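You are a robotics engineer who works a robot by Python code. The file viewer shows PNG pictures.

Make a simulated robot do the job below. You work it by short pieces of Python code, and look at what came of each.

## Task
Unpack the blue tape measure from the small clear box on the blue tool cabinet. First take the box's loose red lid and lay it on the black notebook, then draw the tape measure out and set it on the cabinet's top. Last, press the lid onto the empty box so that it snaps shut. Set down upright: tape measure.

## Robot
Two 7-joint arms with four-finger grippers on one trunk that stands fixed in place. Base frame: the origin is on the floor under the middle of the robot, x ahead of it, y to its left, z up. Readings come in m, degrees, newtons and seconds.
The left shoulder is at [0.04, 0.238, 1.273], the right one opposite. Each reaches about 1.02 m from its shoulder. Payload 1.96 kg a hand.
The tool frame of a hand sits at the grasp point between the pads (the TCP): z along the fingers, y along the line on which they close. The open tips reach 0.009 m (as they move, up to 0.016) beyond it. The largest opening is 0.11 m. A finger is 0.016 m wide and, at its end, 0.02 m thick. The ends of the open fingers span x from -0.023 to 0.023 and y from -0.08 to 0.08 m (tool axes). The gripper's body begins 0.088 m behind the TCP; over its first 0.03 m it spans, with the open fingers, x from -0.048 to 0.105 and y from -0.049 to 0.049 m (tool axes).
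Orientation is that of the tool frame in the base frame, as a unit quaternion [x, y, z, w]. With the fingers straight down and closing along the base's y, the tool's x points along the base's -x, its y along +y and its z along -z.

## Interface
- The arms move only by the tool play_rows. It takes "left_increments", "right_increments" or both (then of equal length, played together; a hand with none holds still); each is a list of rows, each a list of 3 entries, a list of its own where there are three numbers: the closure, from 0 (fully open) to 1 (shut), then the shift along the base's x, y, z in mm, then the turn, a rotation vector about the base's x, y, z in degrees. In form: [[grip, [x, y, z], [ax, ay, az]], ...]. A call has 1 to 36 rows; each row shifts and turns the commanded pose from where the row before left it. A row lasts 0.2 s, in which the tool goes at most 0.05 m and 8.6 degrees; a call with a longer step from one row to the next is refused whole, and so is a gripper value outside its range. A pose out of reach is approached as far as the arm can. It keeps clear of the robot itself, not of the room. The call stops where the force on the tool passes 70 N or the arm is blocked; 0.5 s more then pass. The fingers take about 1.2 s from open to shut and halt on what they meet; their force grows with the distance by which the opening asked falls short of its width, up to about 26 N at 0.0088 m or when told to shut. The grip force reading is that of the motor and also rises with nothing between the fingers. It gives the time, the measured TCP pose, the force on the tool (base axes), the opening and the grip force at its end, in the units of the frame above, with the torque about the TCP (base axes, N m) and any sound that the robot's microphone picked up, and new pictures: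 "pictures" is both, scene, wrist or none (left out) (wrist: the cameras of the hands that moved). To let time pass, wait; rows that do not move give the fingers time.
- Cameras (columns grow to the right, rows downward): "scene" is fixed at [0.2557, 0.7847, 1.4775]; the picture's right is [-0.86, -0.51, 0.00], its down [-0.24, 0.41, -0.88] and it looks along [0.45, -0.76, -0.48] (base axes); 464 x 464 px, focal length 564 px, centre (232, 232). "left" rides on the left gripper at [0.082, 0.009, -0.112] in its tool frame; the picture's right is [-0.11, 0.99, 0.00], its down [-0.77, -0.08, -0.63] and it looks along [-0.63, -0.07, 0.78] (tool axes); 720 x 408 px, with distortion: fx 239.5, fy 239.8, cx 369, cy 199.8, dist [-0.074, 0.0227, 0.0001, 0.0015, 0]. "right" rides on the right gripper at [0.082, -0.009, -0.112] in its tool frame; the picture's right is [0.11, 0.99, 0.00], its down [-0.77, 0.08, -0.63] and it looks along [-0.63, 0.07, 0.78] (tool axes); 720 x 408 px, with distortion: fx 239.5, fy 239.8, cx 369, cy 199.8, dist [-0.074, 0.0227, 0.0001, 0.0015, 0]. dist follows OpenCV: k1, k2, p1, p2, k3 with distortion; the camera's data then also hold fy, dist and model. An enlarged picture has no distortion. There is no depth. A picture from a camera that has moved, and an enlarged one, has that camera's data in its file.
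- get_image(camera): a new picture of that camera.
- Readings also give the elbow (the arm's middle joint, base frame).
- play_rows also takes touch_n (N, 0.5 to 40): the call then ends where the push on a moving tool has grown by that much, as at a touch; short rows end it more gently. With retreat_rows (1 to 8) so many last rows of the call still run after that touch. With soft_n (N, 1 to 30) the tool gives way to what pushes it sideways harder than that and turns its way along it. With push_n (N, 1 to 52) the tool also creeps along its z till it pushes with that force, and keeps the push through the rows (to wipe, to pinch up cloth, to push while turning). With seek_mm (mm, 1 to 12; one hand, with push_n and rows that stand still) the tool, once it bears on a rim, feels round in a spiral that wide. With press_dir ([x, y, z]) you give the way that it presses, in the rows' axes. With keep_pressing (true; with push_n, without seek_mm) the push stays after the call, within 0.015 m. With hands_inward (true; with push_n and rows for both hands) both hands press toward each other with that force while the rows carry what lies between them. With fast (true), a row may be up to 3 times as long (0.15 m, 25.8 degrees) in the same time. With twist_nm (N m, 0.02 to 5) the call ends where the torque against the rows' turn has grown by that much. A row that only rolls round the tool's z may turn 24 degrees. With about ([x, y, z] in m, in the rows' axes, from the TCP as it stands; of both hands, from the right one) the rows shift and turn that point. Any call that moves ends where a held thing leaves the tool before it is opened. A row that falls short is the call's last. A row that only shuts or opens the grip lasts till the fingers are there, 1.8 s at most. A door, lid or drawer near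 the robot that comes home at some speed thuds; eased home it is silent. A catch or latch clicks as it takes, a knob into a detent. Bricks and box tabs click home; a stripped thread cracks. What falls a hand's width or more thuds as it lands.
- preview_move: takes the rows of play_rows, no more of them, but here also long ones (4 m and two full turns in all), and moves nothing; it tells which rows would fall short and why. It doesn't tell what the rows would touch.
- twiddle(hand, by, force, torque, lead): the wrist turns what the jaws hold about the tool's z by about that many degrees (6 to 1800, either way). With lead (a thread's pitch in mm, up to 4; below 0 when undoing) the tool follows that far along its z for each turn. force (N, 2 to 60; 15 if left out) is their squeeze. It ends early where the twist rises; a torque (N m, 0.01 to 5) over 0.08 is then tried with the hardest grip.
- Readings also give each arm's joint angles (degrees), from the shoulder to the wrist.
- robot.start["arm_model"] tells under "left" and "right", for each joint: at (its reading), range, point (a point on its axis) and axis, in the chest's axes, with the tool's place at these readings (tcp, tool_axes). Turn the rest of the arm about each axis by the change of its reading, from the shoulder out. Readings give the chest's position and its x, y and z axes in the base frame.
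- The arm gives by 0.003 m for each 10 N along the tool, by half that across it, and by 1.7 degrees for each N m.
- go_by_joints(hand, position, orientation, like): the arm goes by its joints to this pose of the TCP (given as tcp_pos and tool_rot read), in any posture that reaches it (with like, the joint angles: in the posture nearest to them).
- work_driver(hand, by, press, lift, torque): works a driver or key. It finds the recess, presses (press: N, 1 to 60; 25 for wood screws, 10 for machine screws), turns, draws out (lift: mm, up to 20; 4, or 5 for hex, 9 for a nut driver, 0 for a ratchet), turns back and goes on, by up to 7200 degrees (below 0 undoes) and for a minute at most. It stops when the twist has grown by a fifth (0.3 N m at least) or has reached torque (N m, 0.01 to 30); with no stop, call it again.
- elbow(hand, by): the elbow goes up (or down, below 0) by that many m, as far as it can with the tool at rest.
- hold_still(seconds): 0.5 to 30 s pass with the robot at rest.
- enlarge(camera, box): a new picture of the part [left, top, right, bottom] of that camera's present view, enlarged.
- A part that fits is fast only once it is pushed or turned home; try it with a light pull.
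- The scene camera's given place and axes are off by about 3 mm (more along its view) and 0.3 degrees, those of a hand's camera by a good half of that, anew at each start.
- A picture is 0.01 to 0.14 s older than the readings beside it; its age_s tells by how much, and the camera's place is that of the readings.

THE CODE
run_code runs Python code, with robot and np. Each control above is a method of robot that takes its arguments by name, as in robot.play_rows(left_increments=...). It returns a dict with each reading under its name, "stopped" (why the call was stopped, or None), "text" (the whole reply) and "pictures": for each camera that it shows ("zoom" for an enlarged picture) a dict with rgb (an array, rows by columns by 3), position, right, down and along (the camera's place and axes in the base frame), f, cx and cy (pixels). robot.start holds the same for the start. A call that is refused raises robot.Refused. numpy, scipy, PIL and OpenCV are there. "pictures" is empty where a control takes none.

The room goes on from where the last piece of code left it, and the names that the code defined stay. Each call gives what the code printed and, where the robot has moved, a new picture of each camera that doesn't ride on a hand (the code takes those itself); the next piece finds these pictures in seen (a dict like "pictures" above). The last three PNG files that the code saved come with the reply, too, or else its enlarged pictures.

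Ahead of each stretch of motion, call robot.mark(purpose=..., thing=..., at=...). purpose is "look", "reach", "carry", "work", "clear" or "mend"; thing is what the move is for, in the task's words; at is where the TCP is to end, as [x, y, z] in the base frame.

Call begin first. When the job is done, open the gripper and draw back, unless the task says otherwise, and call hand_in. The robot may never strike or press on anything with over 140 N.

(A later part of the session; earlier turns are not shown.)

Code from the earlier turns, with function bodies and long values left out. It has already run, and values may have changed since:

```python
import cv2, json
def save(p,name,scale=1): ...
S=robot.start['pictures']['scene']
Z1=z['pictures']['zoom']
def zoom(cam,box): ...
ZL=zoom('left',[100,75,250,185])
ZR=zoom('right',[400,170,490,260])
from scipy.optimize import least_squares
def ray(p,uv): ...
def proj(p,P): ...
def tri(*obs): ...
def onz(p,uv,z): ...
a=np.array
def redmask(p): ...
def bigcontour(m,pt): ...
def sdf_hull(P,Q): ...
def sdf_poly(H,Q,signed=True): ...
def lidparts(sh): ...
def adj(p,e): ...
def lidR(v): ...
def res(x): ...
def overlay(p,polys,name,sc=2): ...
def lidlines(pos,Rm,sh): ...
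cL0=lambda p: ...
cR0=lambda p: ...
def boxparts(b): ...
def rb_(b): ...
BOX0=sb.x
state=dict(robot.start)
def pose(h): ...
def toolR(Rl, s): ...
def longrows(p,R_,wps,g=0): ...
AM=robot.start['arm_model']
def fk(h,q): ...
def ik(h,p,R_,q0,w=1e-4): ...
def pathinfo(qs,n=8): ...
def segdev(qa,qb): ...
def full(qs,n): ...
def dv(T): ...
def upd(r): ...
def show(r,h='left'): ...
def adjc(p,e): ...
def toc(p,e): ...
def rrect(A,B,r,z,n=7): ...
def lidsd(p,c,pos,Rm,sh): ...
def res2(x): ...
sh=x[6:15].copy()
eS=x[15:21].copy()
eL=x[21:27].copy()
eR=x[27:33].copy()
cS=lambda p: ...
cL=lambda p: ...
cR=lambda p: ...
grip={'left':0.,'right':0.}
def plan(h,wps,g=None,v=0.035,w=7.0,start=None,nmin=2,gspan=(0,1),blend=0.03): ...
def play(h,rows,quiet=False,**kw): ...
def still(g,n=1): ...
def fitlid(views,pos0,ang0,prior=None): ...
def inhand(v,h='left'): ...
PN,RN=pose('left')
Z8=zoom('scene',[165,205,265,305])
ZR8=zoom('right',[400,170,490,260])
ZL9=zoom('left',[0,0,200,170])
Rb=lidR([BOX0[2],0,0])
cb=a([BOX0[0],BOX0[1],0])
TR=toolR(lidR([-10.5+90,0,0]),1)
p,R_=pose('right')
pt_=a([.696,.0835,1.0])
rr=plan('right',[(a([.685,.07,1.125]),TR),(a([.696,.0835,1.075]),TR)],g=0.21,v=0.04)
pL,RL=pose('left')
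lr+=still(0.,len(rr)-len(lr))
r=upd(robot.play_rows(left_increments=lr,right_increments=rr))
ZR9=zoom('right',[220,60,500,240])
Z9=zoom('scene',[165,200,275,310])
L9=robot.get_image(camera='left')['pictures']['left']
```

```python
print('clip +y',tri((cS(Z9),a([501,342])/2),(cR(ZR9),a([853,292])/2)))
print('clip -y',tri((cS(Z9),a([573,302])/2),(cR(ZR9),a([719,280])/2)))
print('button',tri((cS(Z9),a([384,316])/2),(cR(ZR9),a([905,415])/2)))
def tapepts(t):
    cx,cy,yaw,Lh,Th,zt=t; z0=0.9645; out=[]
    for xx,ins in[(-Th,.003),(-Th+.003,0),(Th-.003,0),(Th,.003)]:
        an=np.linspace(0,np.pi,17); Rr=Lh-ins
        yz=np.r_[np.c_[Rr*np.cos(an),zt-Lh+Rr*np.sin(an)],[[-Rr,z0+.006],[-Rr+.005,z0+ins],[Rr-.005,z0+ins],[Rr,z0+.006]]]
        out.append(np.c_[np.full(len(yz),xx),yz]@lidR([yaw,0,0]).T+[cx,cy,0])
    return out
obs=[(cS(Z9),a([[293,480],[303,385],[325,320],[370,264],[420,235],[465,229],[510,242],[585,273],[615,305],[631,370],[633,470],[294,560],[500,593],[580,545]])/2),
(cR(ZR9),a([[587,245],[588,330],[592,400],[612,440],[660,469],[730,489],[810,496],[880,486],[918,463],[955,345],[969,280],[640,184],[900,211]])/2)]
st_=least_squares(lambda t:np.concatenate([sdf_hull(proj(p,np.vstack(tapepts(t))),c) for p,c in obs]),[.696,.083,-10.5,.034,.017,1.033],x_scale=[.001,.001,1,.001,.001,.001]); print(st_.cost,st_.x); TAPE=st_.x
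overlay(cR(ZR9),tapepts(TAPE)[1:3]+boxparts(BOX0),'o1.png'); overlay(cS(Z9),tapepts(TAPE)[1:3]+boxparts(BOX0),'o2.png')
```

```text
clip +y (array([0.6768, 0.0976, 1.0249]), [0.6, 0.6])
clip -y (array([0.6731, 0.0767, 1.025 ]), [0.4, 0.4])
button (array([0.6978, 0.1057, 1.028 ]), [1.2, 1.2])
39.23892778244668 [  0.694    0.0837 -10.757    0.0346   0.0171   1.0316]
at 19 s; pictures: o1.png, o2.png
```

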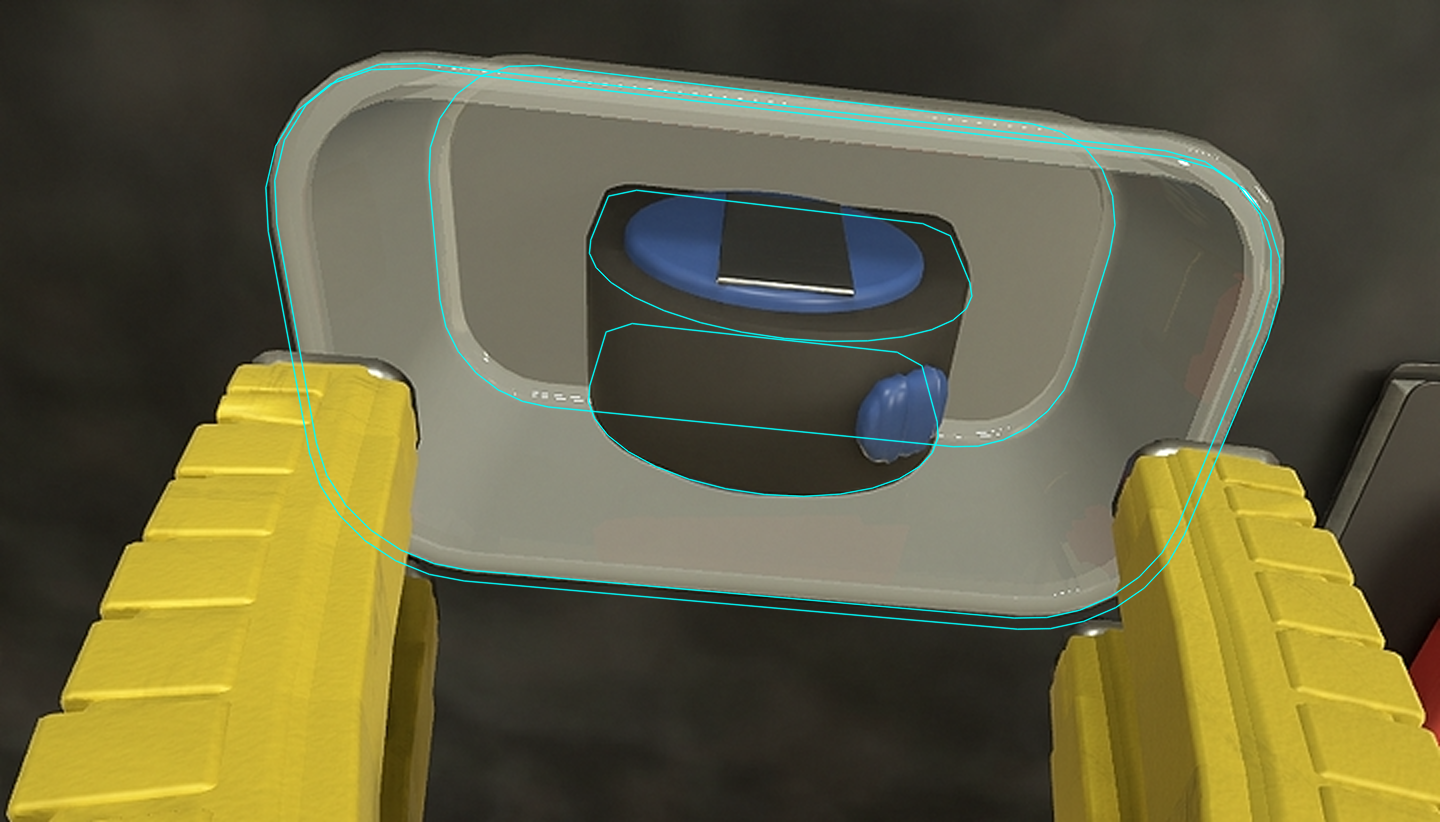

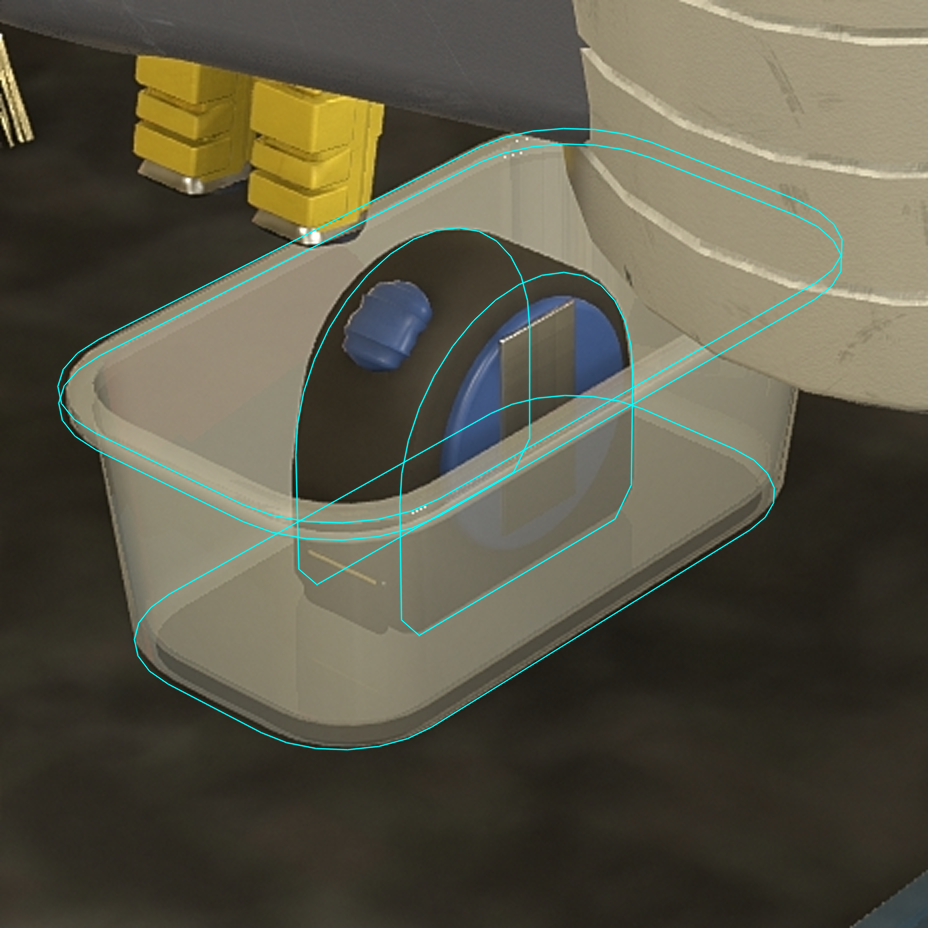

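```python
pt_=a([.694,.0837,0.999]); TR=toolR(lidR([-10.6+90,0,0]),1)
r=play('right',plan('right',[(a([.694,.0837,1.05]),TR),(pt_,TR)],g=0.27,v=0.013,gspan=(0,.15),blend=.01))
ZR10=zoom('right',[200,70,520,290]); save(ZR10,'zr.png',2)
Z10=zoom('scene',[165,200,275,310]); save(Z10,'z.png',2)
```

```text
stopped: None
time: 20.9
right_tcp_pos: [0.6932, 0.0837, 0.9993]
right_tool_rot: [0.092, 0.996, 0.001, 0.002]
right_force: [0.6, -0.4, -0.1]
right_ft_torque: [0.0, 0.0, 0.0]
right_gripper_width: 0.0813
right_finger_force: 1.6
right_joint angles: [90.6, -2.6, -100.2, 55.2, -113.8, 98.2, -142.1]
right_elbow: [0.4805, -0.183, 1.269]
right joints allow a turn about the tool's z of: [330.0, -30.0]
at 21 s; pictures: scene, zr.png, z.png
```

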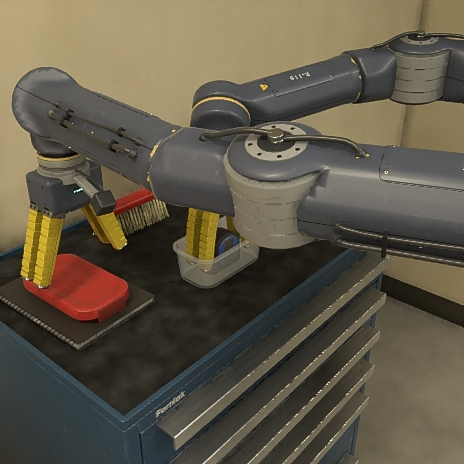

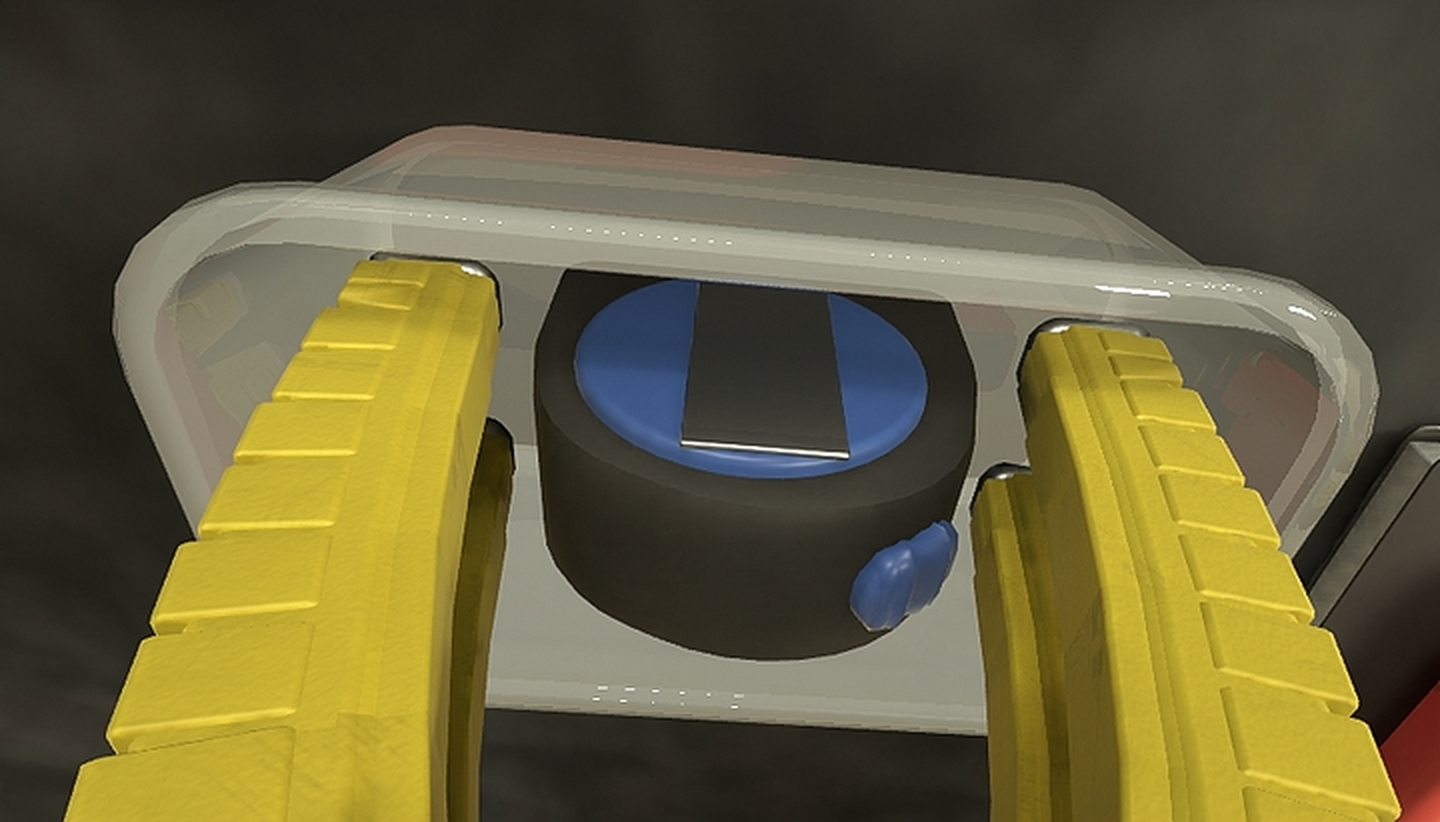

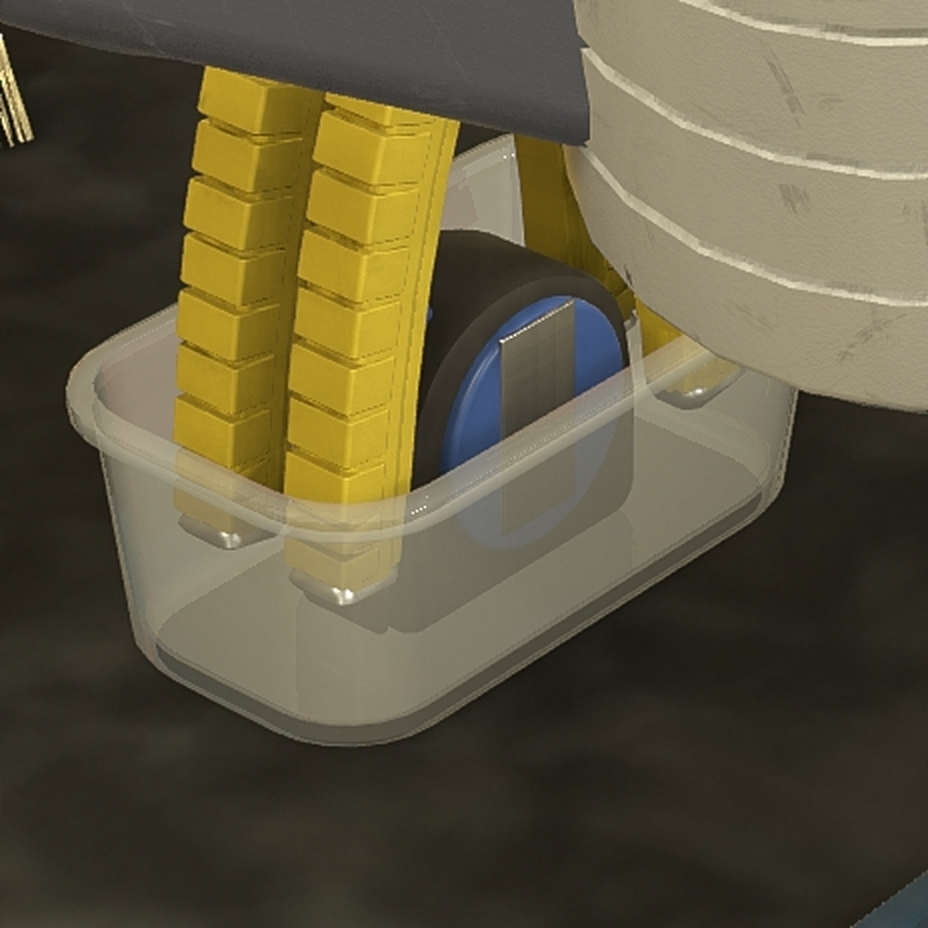

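```python
st10=dict(state)
r=play('right',still(0.5,2))
ZR11=zoom('right',[200,70,520,290]); save(ZR11,'zr.png',1.5)
print([onz(cS(S),a(u)/2,0.966) for u in([247,845],[779,439],[436,326])], onz(cS(S),a([225,487])/2,.961), onz(cS(S),a([340,432])/2,.961))
```

```text
stopped: None
time: 22.3
right_tcp_pos: [0.6939, 0.0829, 0.9997]
right_tool_rot: [0.092, 0.996, 0.003, 0.003]
right_force: [-1.1, -0.1, 2.0]
right_mean force: [-0.2, -0.34, 0.78]
right_ft_torque: [0.14, -0.09, 0.01]
right_gripper_width: 0.0675
right_finger_force: 27.3
right_joint angles: [90.6, -2.4, -100.0, 55.6, -113.8, 98.1, -141.9]
right_elbow: [0.4817, -0.1882, 1.269]
right joints allow a turn about the tool's z of: [330.0, -30.0]
[array([0.6068, 0.44  , 0.966 ]), array([ 0.4959, -0.2346,  0.966 ]), array([ 0.9481, -0.3154,  0.966 ])] [0.9079 0.117  0.961 ] [ 0.8839 -0.029   0.961 ]
at 22 s; pictures: scene, zr.png
```

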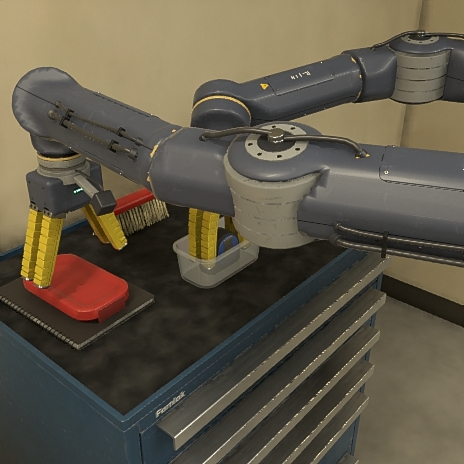

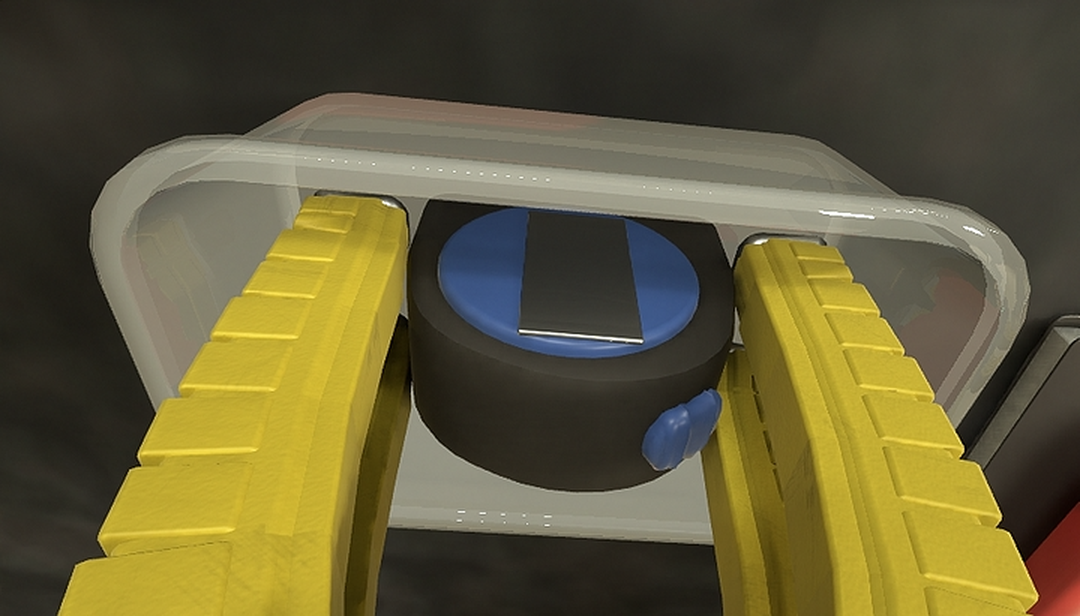

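```python
pp=a([.672,-.105,.996])
robot.mark(purpose='carry',thing='blue tape measure',at=pp.tolist())
p,R_=pose('right')
rows=plan('right',[(p+[0,0,.092],R_),(a([pp[0],pp[1],p[2]+.088]),R_),(pp+[0,0,.010],R_)],v=0.028,blend=0.025)
r=play('right',rows)
ZR12=zoom('right',[200,70,520,290]); save(ZR12,'zr.png',1.5)
```

```text
stopped: None
time: 25.7
right_tcp_pos: [0.6695, -0.1035, 1.0053]
right_tool_rot: [0.09, 0.996, 0.0, 0.001]
right_force: [-0.1, 0.2, -2.3]
right_ft_torque: [-0.02, 0.02, 0.02]
right_gripper_width: 0.0675
right_finger_force: 27.2
right_joint angles: [92.2, 22.1, -100.1, 80.7, -116.1, 97.2, -140.9]
right_elbow: [0.4628, -0.3724, 1.2812]
right joints allow a turn about the tool's z of: [340.0, -30.0]
at 26 s; pictures: scene, zr.png
```

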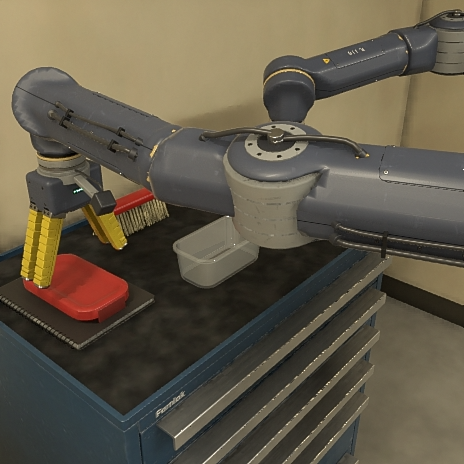

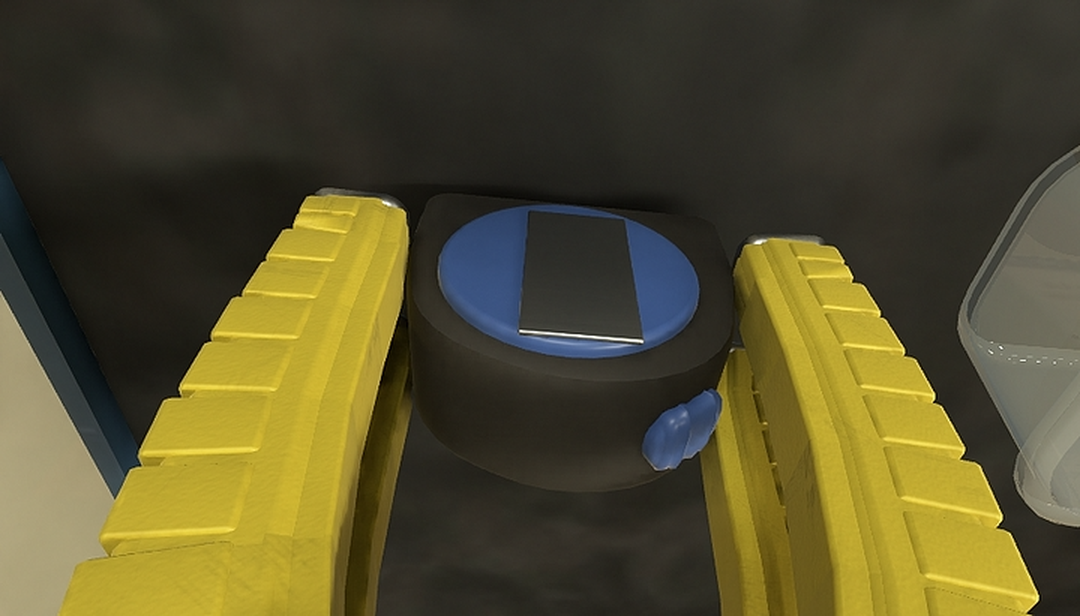

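```python
g=grip['right']
rows=[[g,[0,0,-3],[0,0,0]],[g,[0,0,-2.5],[0,0,0]]]+[[g,[0,0,-1.5],[0,0,0]] for _ in range(8)]
r=play('right',rows,touch_n=3.5)
R2=robot.get_image(camera='right')['pictures']['right']; save(R2,'r.png',1.5)
Z11=zoom('scene',[165,200,275,310]); save(Z11,'z.png',2)
ZL11=zoom('left',[0,0,200,150]); save(ZL11,'zl.png',2)
```

```text
stopped: stopped in row 7 (right hand): the force on the tool changed by as much as was asked; the commanded pose now lies on the row's line, as far along as the tool got
time: 27.6
right_tcp_pos: [0.6697, -0.1031, 0.997]
right_tool_rot: [0.091, 0.996, 0.0, 0.001]
right_force: [-0.5, 0.3, -2.9]
right_ft_torque: [-0.04, 0.0, -0.01]
right_gripper_width: 0.0675
right_finger_force: 26.9
right_joint angles: [91.6, 22.0, -100.3, 80.5, -116.3, 96.5, -140.7]
right_elbow: [0.4603, -0.3748, 1.281]
right joints allow a turn about the tool's z of: [330.0, -30.0]
stopped in row 7 (right hand): the force on the tool changed by as much as was asked; the commanded pose now lies on the row's line, as far along as the tool got
at 28 s; pictures: scene, r.png, z.png, zl.png
```

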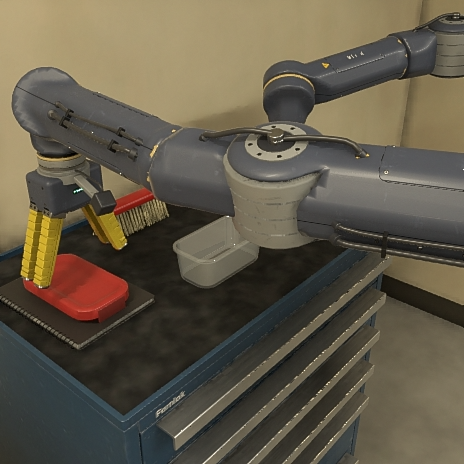

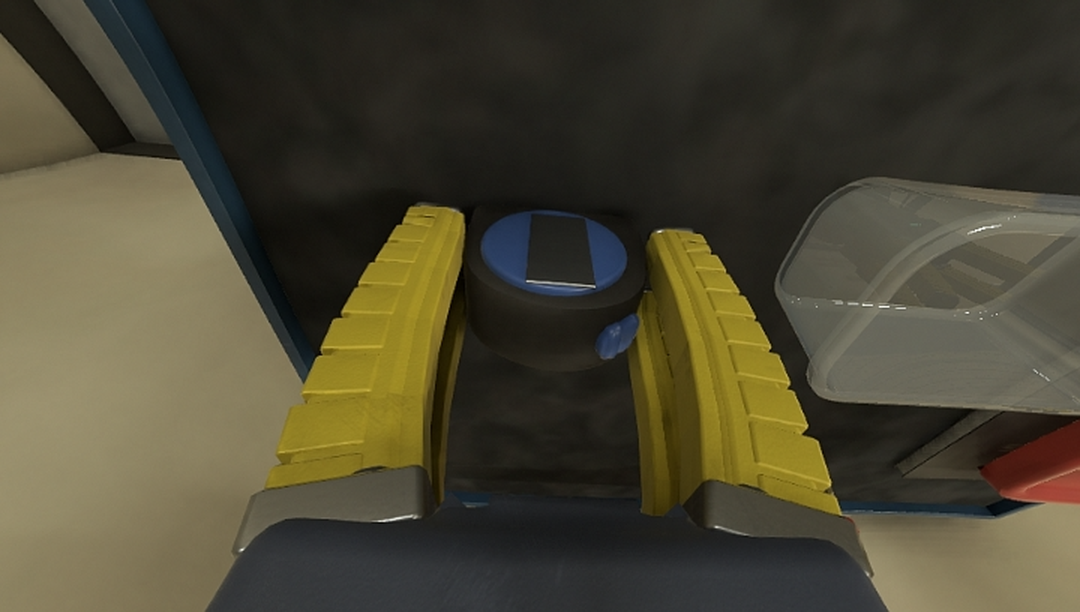

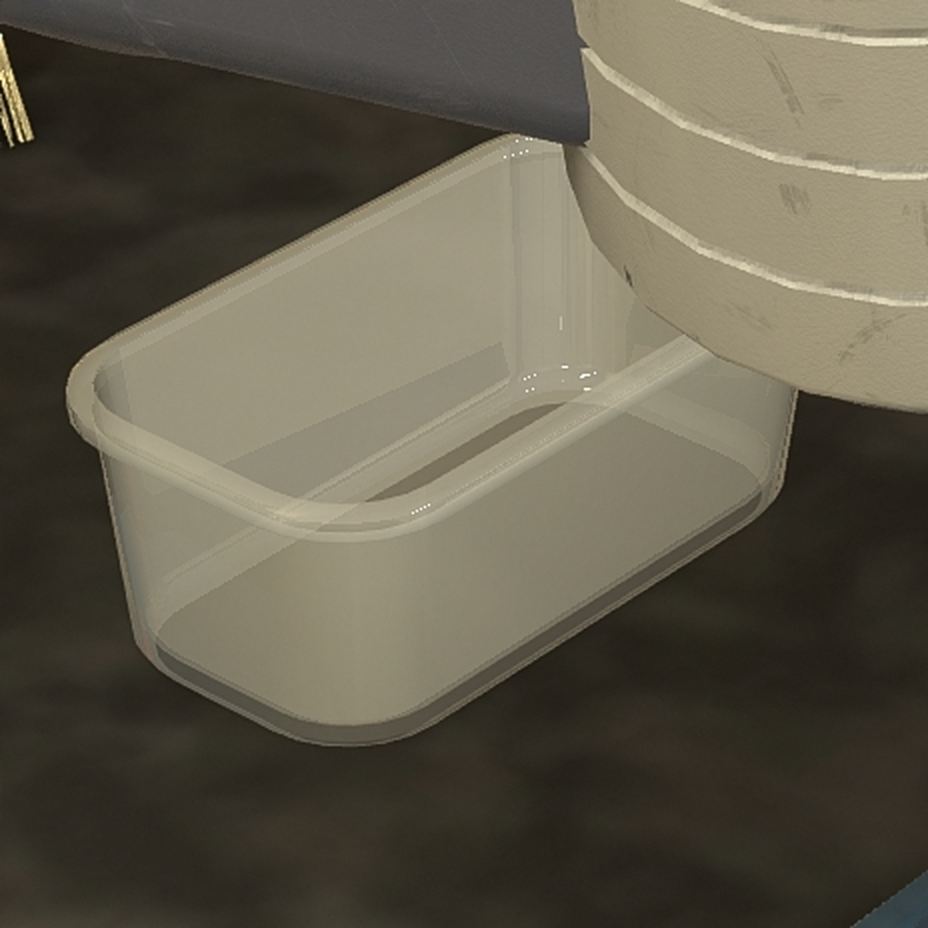

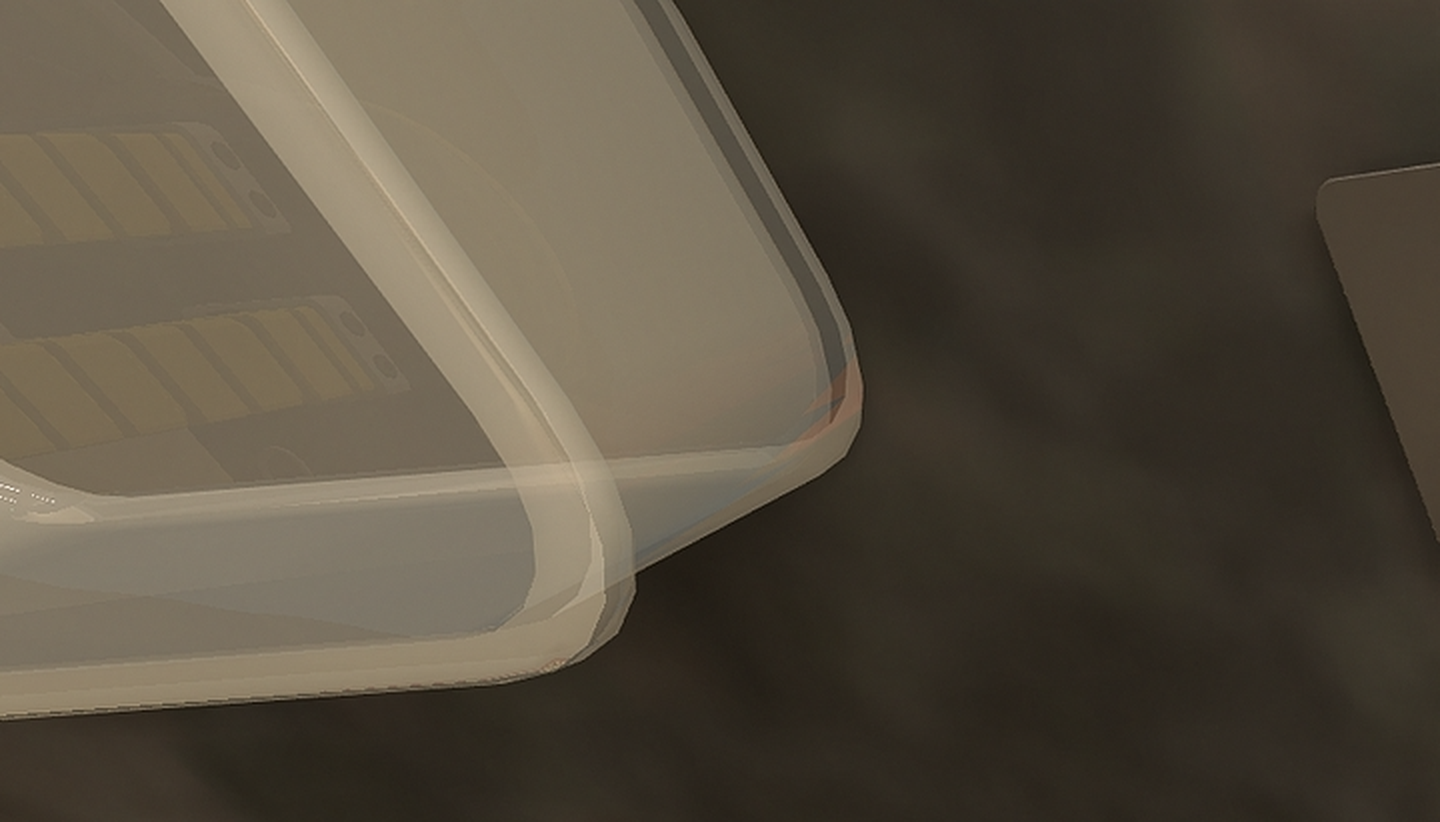

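```python
ZR13=zoom('right',[500,100,720,290]); st13=dict(state)
pR,RR=pose('right')
def camat(pic,p0,R0,p1,R1):
    D=R1*R0.inv(); q=dict(pic); q['position']=D.apply(pic['position']-p0)+p1
    for k in('right','down','along'): q[k]=D.apply(pic[k])
    return q
for c in([.66,-.15,1.09],[.62,-.16,1.10],[.66,-.17,1.12],[.6,-.17,1.15]):
    uv=proj(camat(R2,pR,RR,a(c),RR),boxparts(BOX0)[0][3::7])*1.5; print(c,uv.round(0).tolist())
```

```text
[0.66, -0.15, 1.09] [[994.0, 294.0], [1144.0, 183.0], [873.0, 156.0], [798.0, 275.0]]
[0.62, -0.16, 1.1] [[957.0, 325.0], [1061.0, 240.0], [847.0, 217.0], [785.0, 311.0]]
[0.66, -0.17, 1.12] [[982.0, 268.0], [1107.0, 163.0], [871.0, 138.0], [804.0, 249.0]]
[0.6, -0.17, 1.15] [[906.0, 303.0], [976.0, 231.0], [807.0, 210.0], [761.0, 290.0]]
at 28 s; pictures: 101_zoom.png
```

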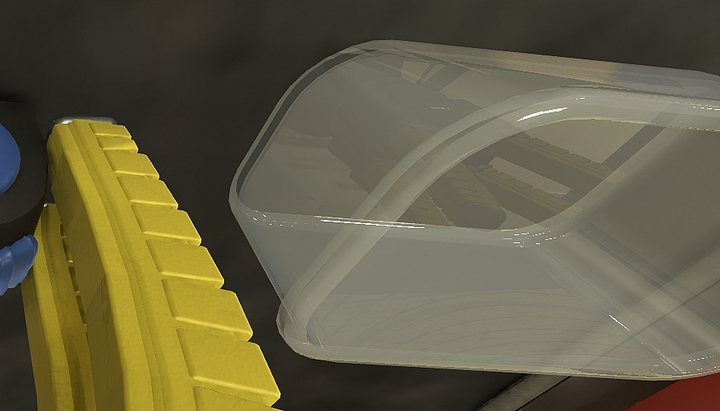

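```python
rest=a([.645,-.16,1.12])
robot.mark(purpose='clear',thing='blue tape measure',at=rest.tolist())
r=play('right',[[0.5,[0,0,-1.0],[0,0,0]],[0.18,[0,0,0],[0,0,0]]])
pR,RR=pose('right')
rr=plan('right',[(pR+[0,0,.075],RR),(rest,RR)],v=0.028,blend=.02)
pgl=a([.821,.2858,.992])
lr=plan('left',[(pgl,RN)],v=0.014); lr=still(0.,max(0,len(rr)-len(lr)))+lr
print(len(rr),len(lr))
r=upd(robot.play_rows(left_increments=lr,right_increments=rr)); show(r,None)
R3=robot.get_image(camera='right')['pictures']['right']; save(R3,'r.png',1.5)
ZR14=zoom('right',[510,70,720,210]); save(ZR14,'zr.png',2); st14=dict(state)
ZL14=zoom('left',[230,25,490,300]); save(ZL14,'zl.png',1.5)
```

```text
stopped: None
time: 28.4
right_tcp_pos: [0.6709, -0.1032, 0.9952]
right_tool_rot: [0.091, 0.996, 0.001, 0.001]
right_force: [-0.7, 0.3, -0.4]
right_ft_torque: [-0.01, 0.02, 0.01]
right_gripper_width: 0.0904
right_finger_force: 1.5
right_joint angles: [91.5, 22.0, -100.3, 80.5, -116.3, 96.4, -140.6]
right_elbow: [0.465, -0.3733, 1.2786]
right joints allow a turn about the tool's z of: [330.0, -30.0]
8 8
stopped: None
time: 30.5
left_tcp_pos: [0.822, 0.2849, 0.9933]
left_tool_rot: [0.067, 0.998, 0.001, 0.001]
left_force: [-0.4, -1.0, 0.4]
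left_ft_torque: [-0.06, 0.03, 0.02]
left_gripper_width: 0.1099
left_finger_force: 0.0
left_joint angles: [83.6, 11.3, -72.1, 19.1, -142.8, 108.7, 144.4]
left_elbow: [0.4767, 0.2981, 1.2361]
right_tcp_pos: [0.6442, -0.1605, 1.1204]
right_tool_rot: [0.091, 0.996, 0.001, 0.001]
right_force: [-0.1, 1.2, -0.3]
right_ft_torque: [-0.04, -0.01, -0.01]
right_gripper_width: 0.0904
right_finger_force: 1.4
right_joint angles: [103.6, 30.1, -100.5, 88.5, -111.2, 104.6, -145.4]
right_elbow: [0.4304, -0.4327, 1.3613]
left joints allow a turn about the tool's z of: [320.0, -30.0]
right joints allow a turn about the tool's z of: [340.0, -30.0]
at 30 s; pictures: scene, r.png, zr.png, zl.png
```

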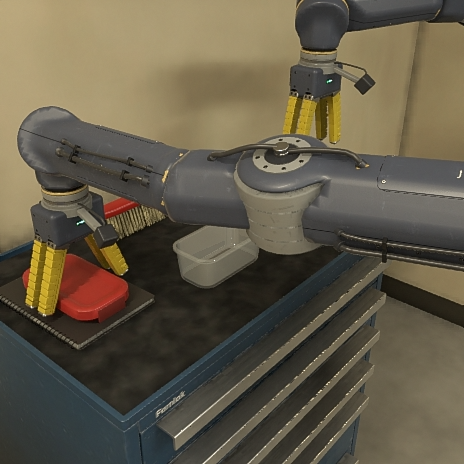

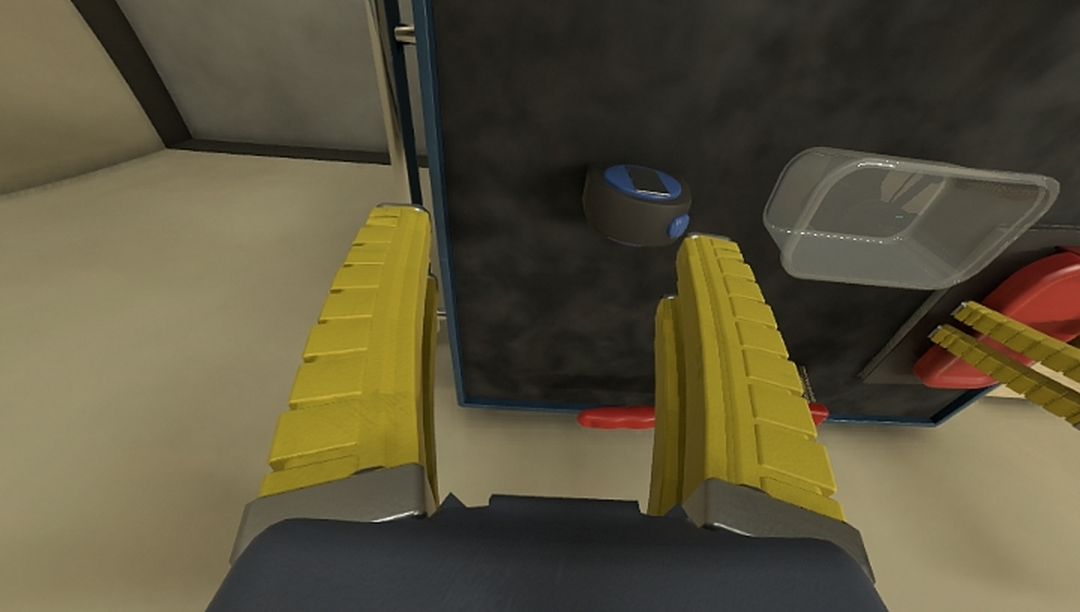

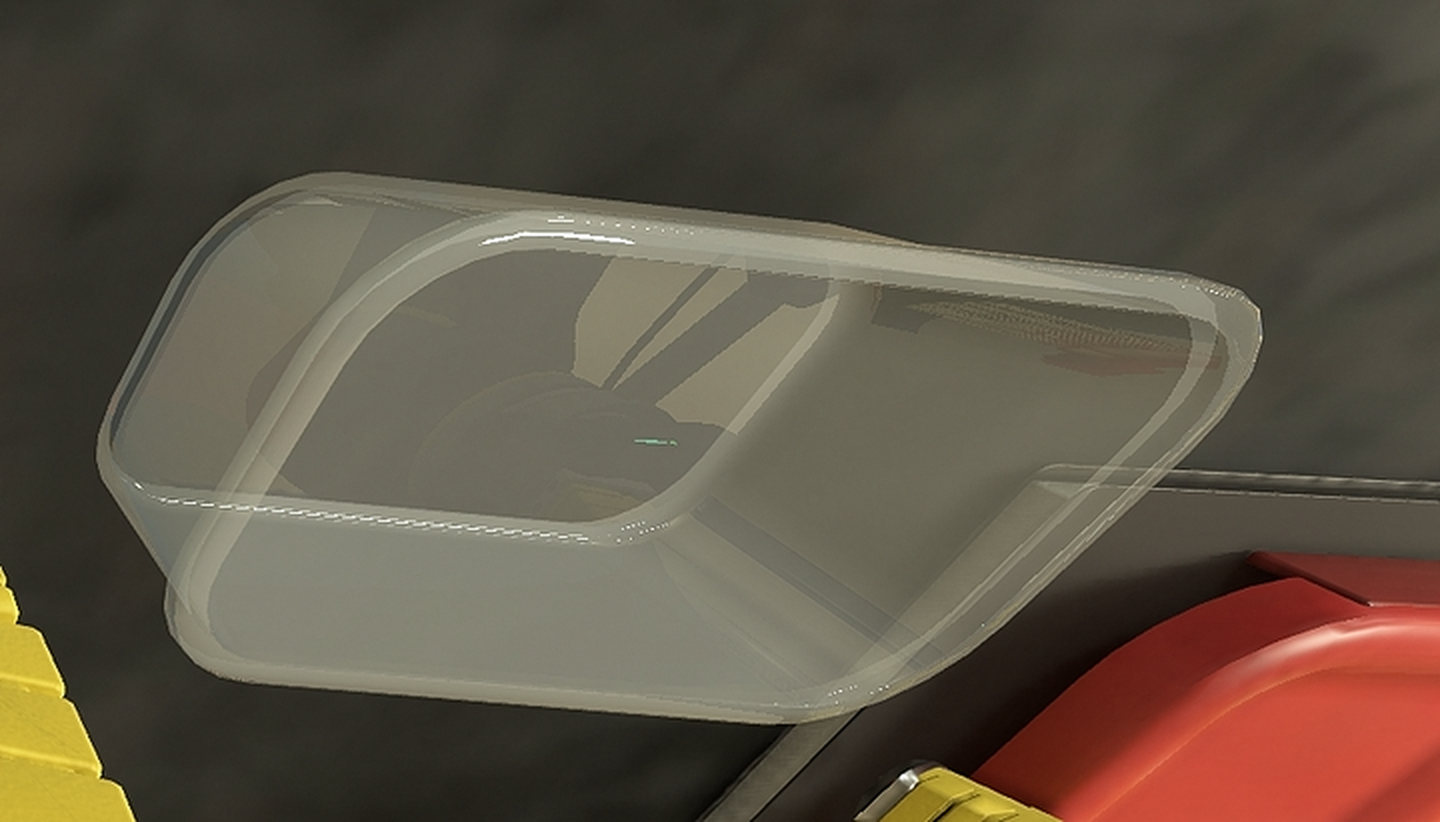

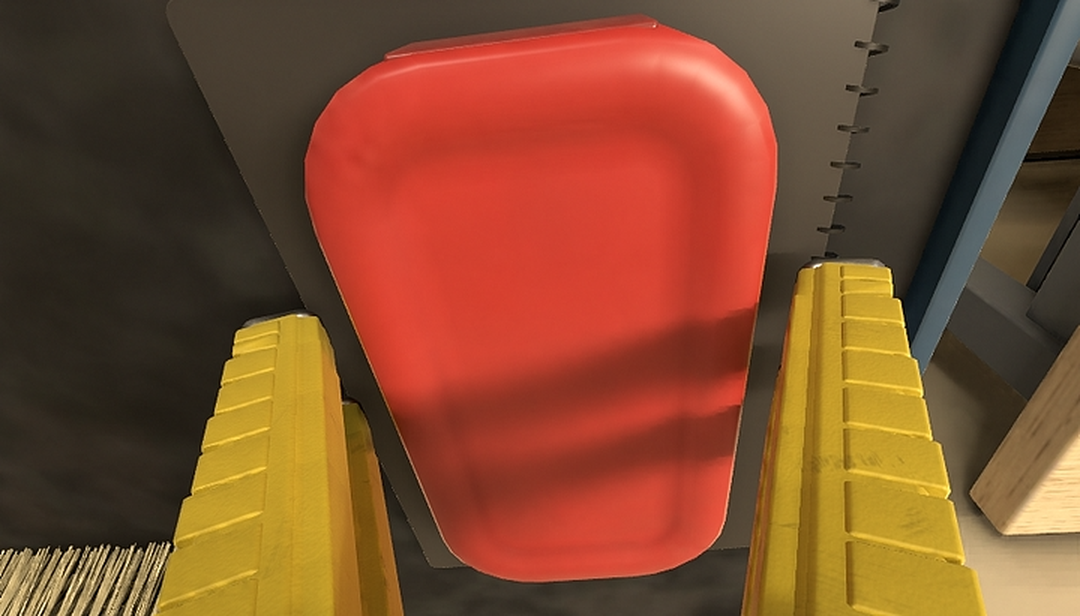

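```python
robot.mark(purpose='reach',thing='red lid',at=pgl.tolist())
r=play('left',still(0.3,2))
ZL15=zoom('left',[230,25,490,300]); st15=dict(state)
Z15=zoom('scene',[165,200,275,310])
FL=[('S',Z1,a([[782,273],[805,286],[819,305],[820,330],[808,350]])/2),
('S',Z11,a([[490,143],[400,189],[300,240],[200,291],[110,337],[80,358],[67,385],[68,412],[80,437]])/2),
('L',ZL,a([[226,170],[225,148],[232,132],[250,121],[278,116],[305,119]])/1.5),
('L',ZL11,a([[5,719],[200,706],[400,692],[500,685],[570,666],[618,634],[635,595],[632,535]])/2),
('R',ZR,a([[338,360],[340,390],[350,405],[345,340],[380,427],[480,461],[570,490]])/1.5),
('R',ZR9,a([[295,345],[280,255],[270,190],[277,140],[302,100],[340,70],[390,53],[440,52],[1150,129],[1205,141],[1250,168],[1275,205],[1284,250],[1277,300],[1250,378],[1227,438],[1105,598],[1045,616],[900,606],[700,591],[480,574],[425,561]])/2),
('R',ZR10,a([[190,535],[150,440],[115,335],[116,290],[135,245],[180,207],[235,186],[290,182],[1240,267],[1300,280],[1350,312],[1374,355],[1379,400],[1360,450],[1300,552],[960,735],[750,723],[500,709]])/2),
('R',ZR14,a([[165,600],[172,638],[195,664],[235,681],[400,694],[600,709],[790,723],[1000,624],[1100,538],[1215,428],[1250,380],[1263,335],[1245,293],[1190,273],[1050,257]])/2)]
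BT=[('S',Z11,a([[165,678],[220,712],[280,737],[350,746],[410,735],[500,686],[650,597],[750,530]])/2),
('L',ZL,a([[435,105],[500,117],[600,139],[700,161],[770,177],[805,194]])/1.5),
('L',ZL11,a([[680,10],[760,158],[835,293]])/2),
('R',ZR,a([[360,203],[400,152],[440,115],[480,103],[520,110],[600,141],[700,182]])/1.5),
('R',ZR10,a([[470,125],[700,146],[900,166],[1050,181]])/2),
('R',ZR14,a([[110,410],[150,325],[190,252],[250,200],[330,172],[500,187],[700,209]])/2)]
def rbx(v):
    b=v[:12]; E={'S':v[12:18],'L':v[18:24],'R':v[24:30]}; P=boxparts(b); o=[]
    for k,p,c in FL: o.append(sdf_hull(proj(adjc(p,E[k]),np.vstack(P[:2])),c))
    for k,p,c in BT: o.append(0.6*sdf_hull(proj(adjc(p,E[k]),P[2]),c))
    o.append([(b[8]-0.005)/0.002])
    o+=[(E['S']-eS)/a([.001]*3+[.0012]*3),(E['L']-eL)/a([.0007]*3+[.0015]*3),(E['R']-eR)/a([.001]*3+[.0018]*3)]
    return np.concatenate(o)
sb=least_squares(rbx,np.r_[BOX0,eS,eL,eR],x_scale=[.001,.001,1]+[.001]*27,loss='soft_l1')
print(sb.cost,sb.x[:12],sb.x[12:18],sb.x[18:24],sb.x[24:],sep='\n'); BOX1=sb.x[:12].copy()
eS2,eL2,eR2=sb.x[12:18],sb.x[18:24],sb.x[24:]
overlay(adjc(Z15,eS2),boxparts(BOX1),'o1.png'); overlay(adjc(ZR14,eR2),boxparts(BOX1),'o2.png')
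def redmask(p):
    im=cv2.GaussianBlur(np.asarray(p['rgb']).astype(np.float32),(0,0),0.6)
    r,g,b=im[...,0],im[...,1],im[...,2]
    m=((r>1.7*g)&(r>45)&(b>0.5*g)).astype(np.uint8)
    return cv2.morphologyEx(m,cv2.MORPH_OPEN,np.ones((3,3),np.uint8))
for Zx in(ZL14,ZL15):
    c=bigcontour(redmask(Zx),proj(Zx,a([.80,.288,.998]))[0])[::4]
    v,cst=fitlid([(adjc(Zx,eL2),c)],[.832,.285,.998],[82.5,0,0]); off,dR=inhand(v); print(v,cst,off,dR.as_rotvec(degrees=True))
overlay(adjc(ZL15,eL2),lidlines(v[:3],lidR(v[3:]),sh),'o3.png')
```

```text
stopped: None
time: 31.6
left_tcp_pos: [0.822, 0.285, 0.9932]
left_tool_rot: [0.067, 0.998, 0.001, 0.001]
left_force: [0.2, -0.9, 0.4]
left_mean force: [0.02, -0.2, 0.0]
left_ft_torque: [0.02, -0.02, 0.0]
left_gripper_width: 0.0985
left_finger_force: 23.3
left_joint angles: [83.6, 11.3, -72.1, 19.0, -142.8, 108.7, 144.4]
left_elbow: [0.4751, 0.2942, 1.2323]
left joints allow a turn about the tool's z of: [320.0, -30.0]
74.48568652470142
[ 0.6957  0.0875 -9.4948  0.9629  1.0203  0.0808  0.0453  0.0253  0.0041
  0.0717  0.0358  0.0231]
[-0.0019  0.0002  0.0023 -0.0008  0.0005 -0.0033]
[ 0.0014  0.0006 -0.0001 -0.0009  0.0076 -0.0017]
[ 0.0038 -0.0001 -0.0004 -0.0052  0.0013 -0.0034]
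[ 0.8338  0.2859  0.9989 82.5405 -0.4322 -1.1986] 31.641529702452786 [-0.0116  0.0024 -0.0057] [-1.0776 -0.323  -0.2258]
[ 0.8337  0.2853  0.9992 82.5252 -0.6023 -0.8983] 84.08892454509197 [-0.0116  0.0018 -0.006 ] [-0.7776 -0.4939 -0.2112]
at 32 s; pictures: scene, o1.png, o2.png, o3.png
```

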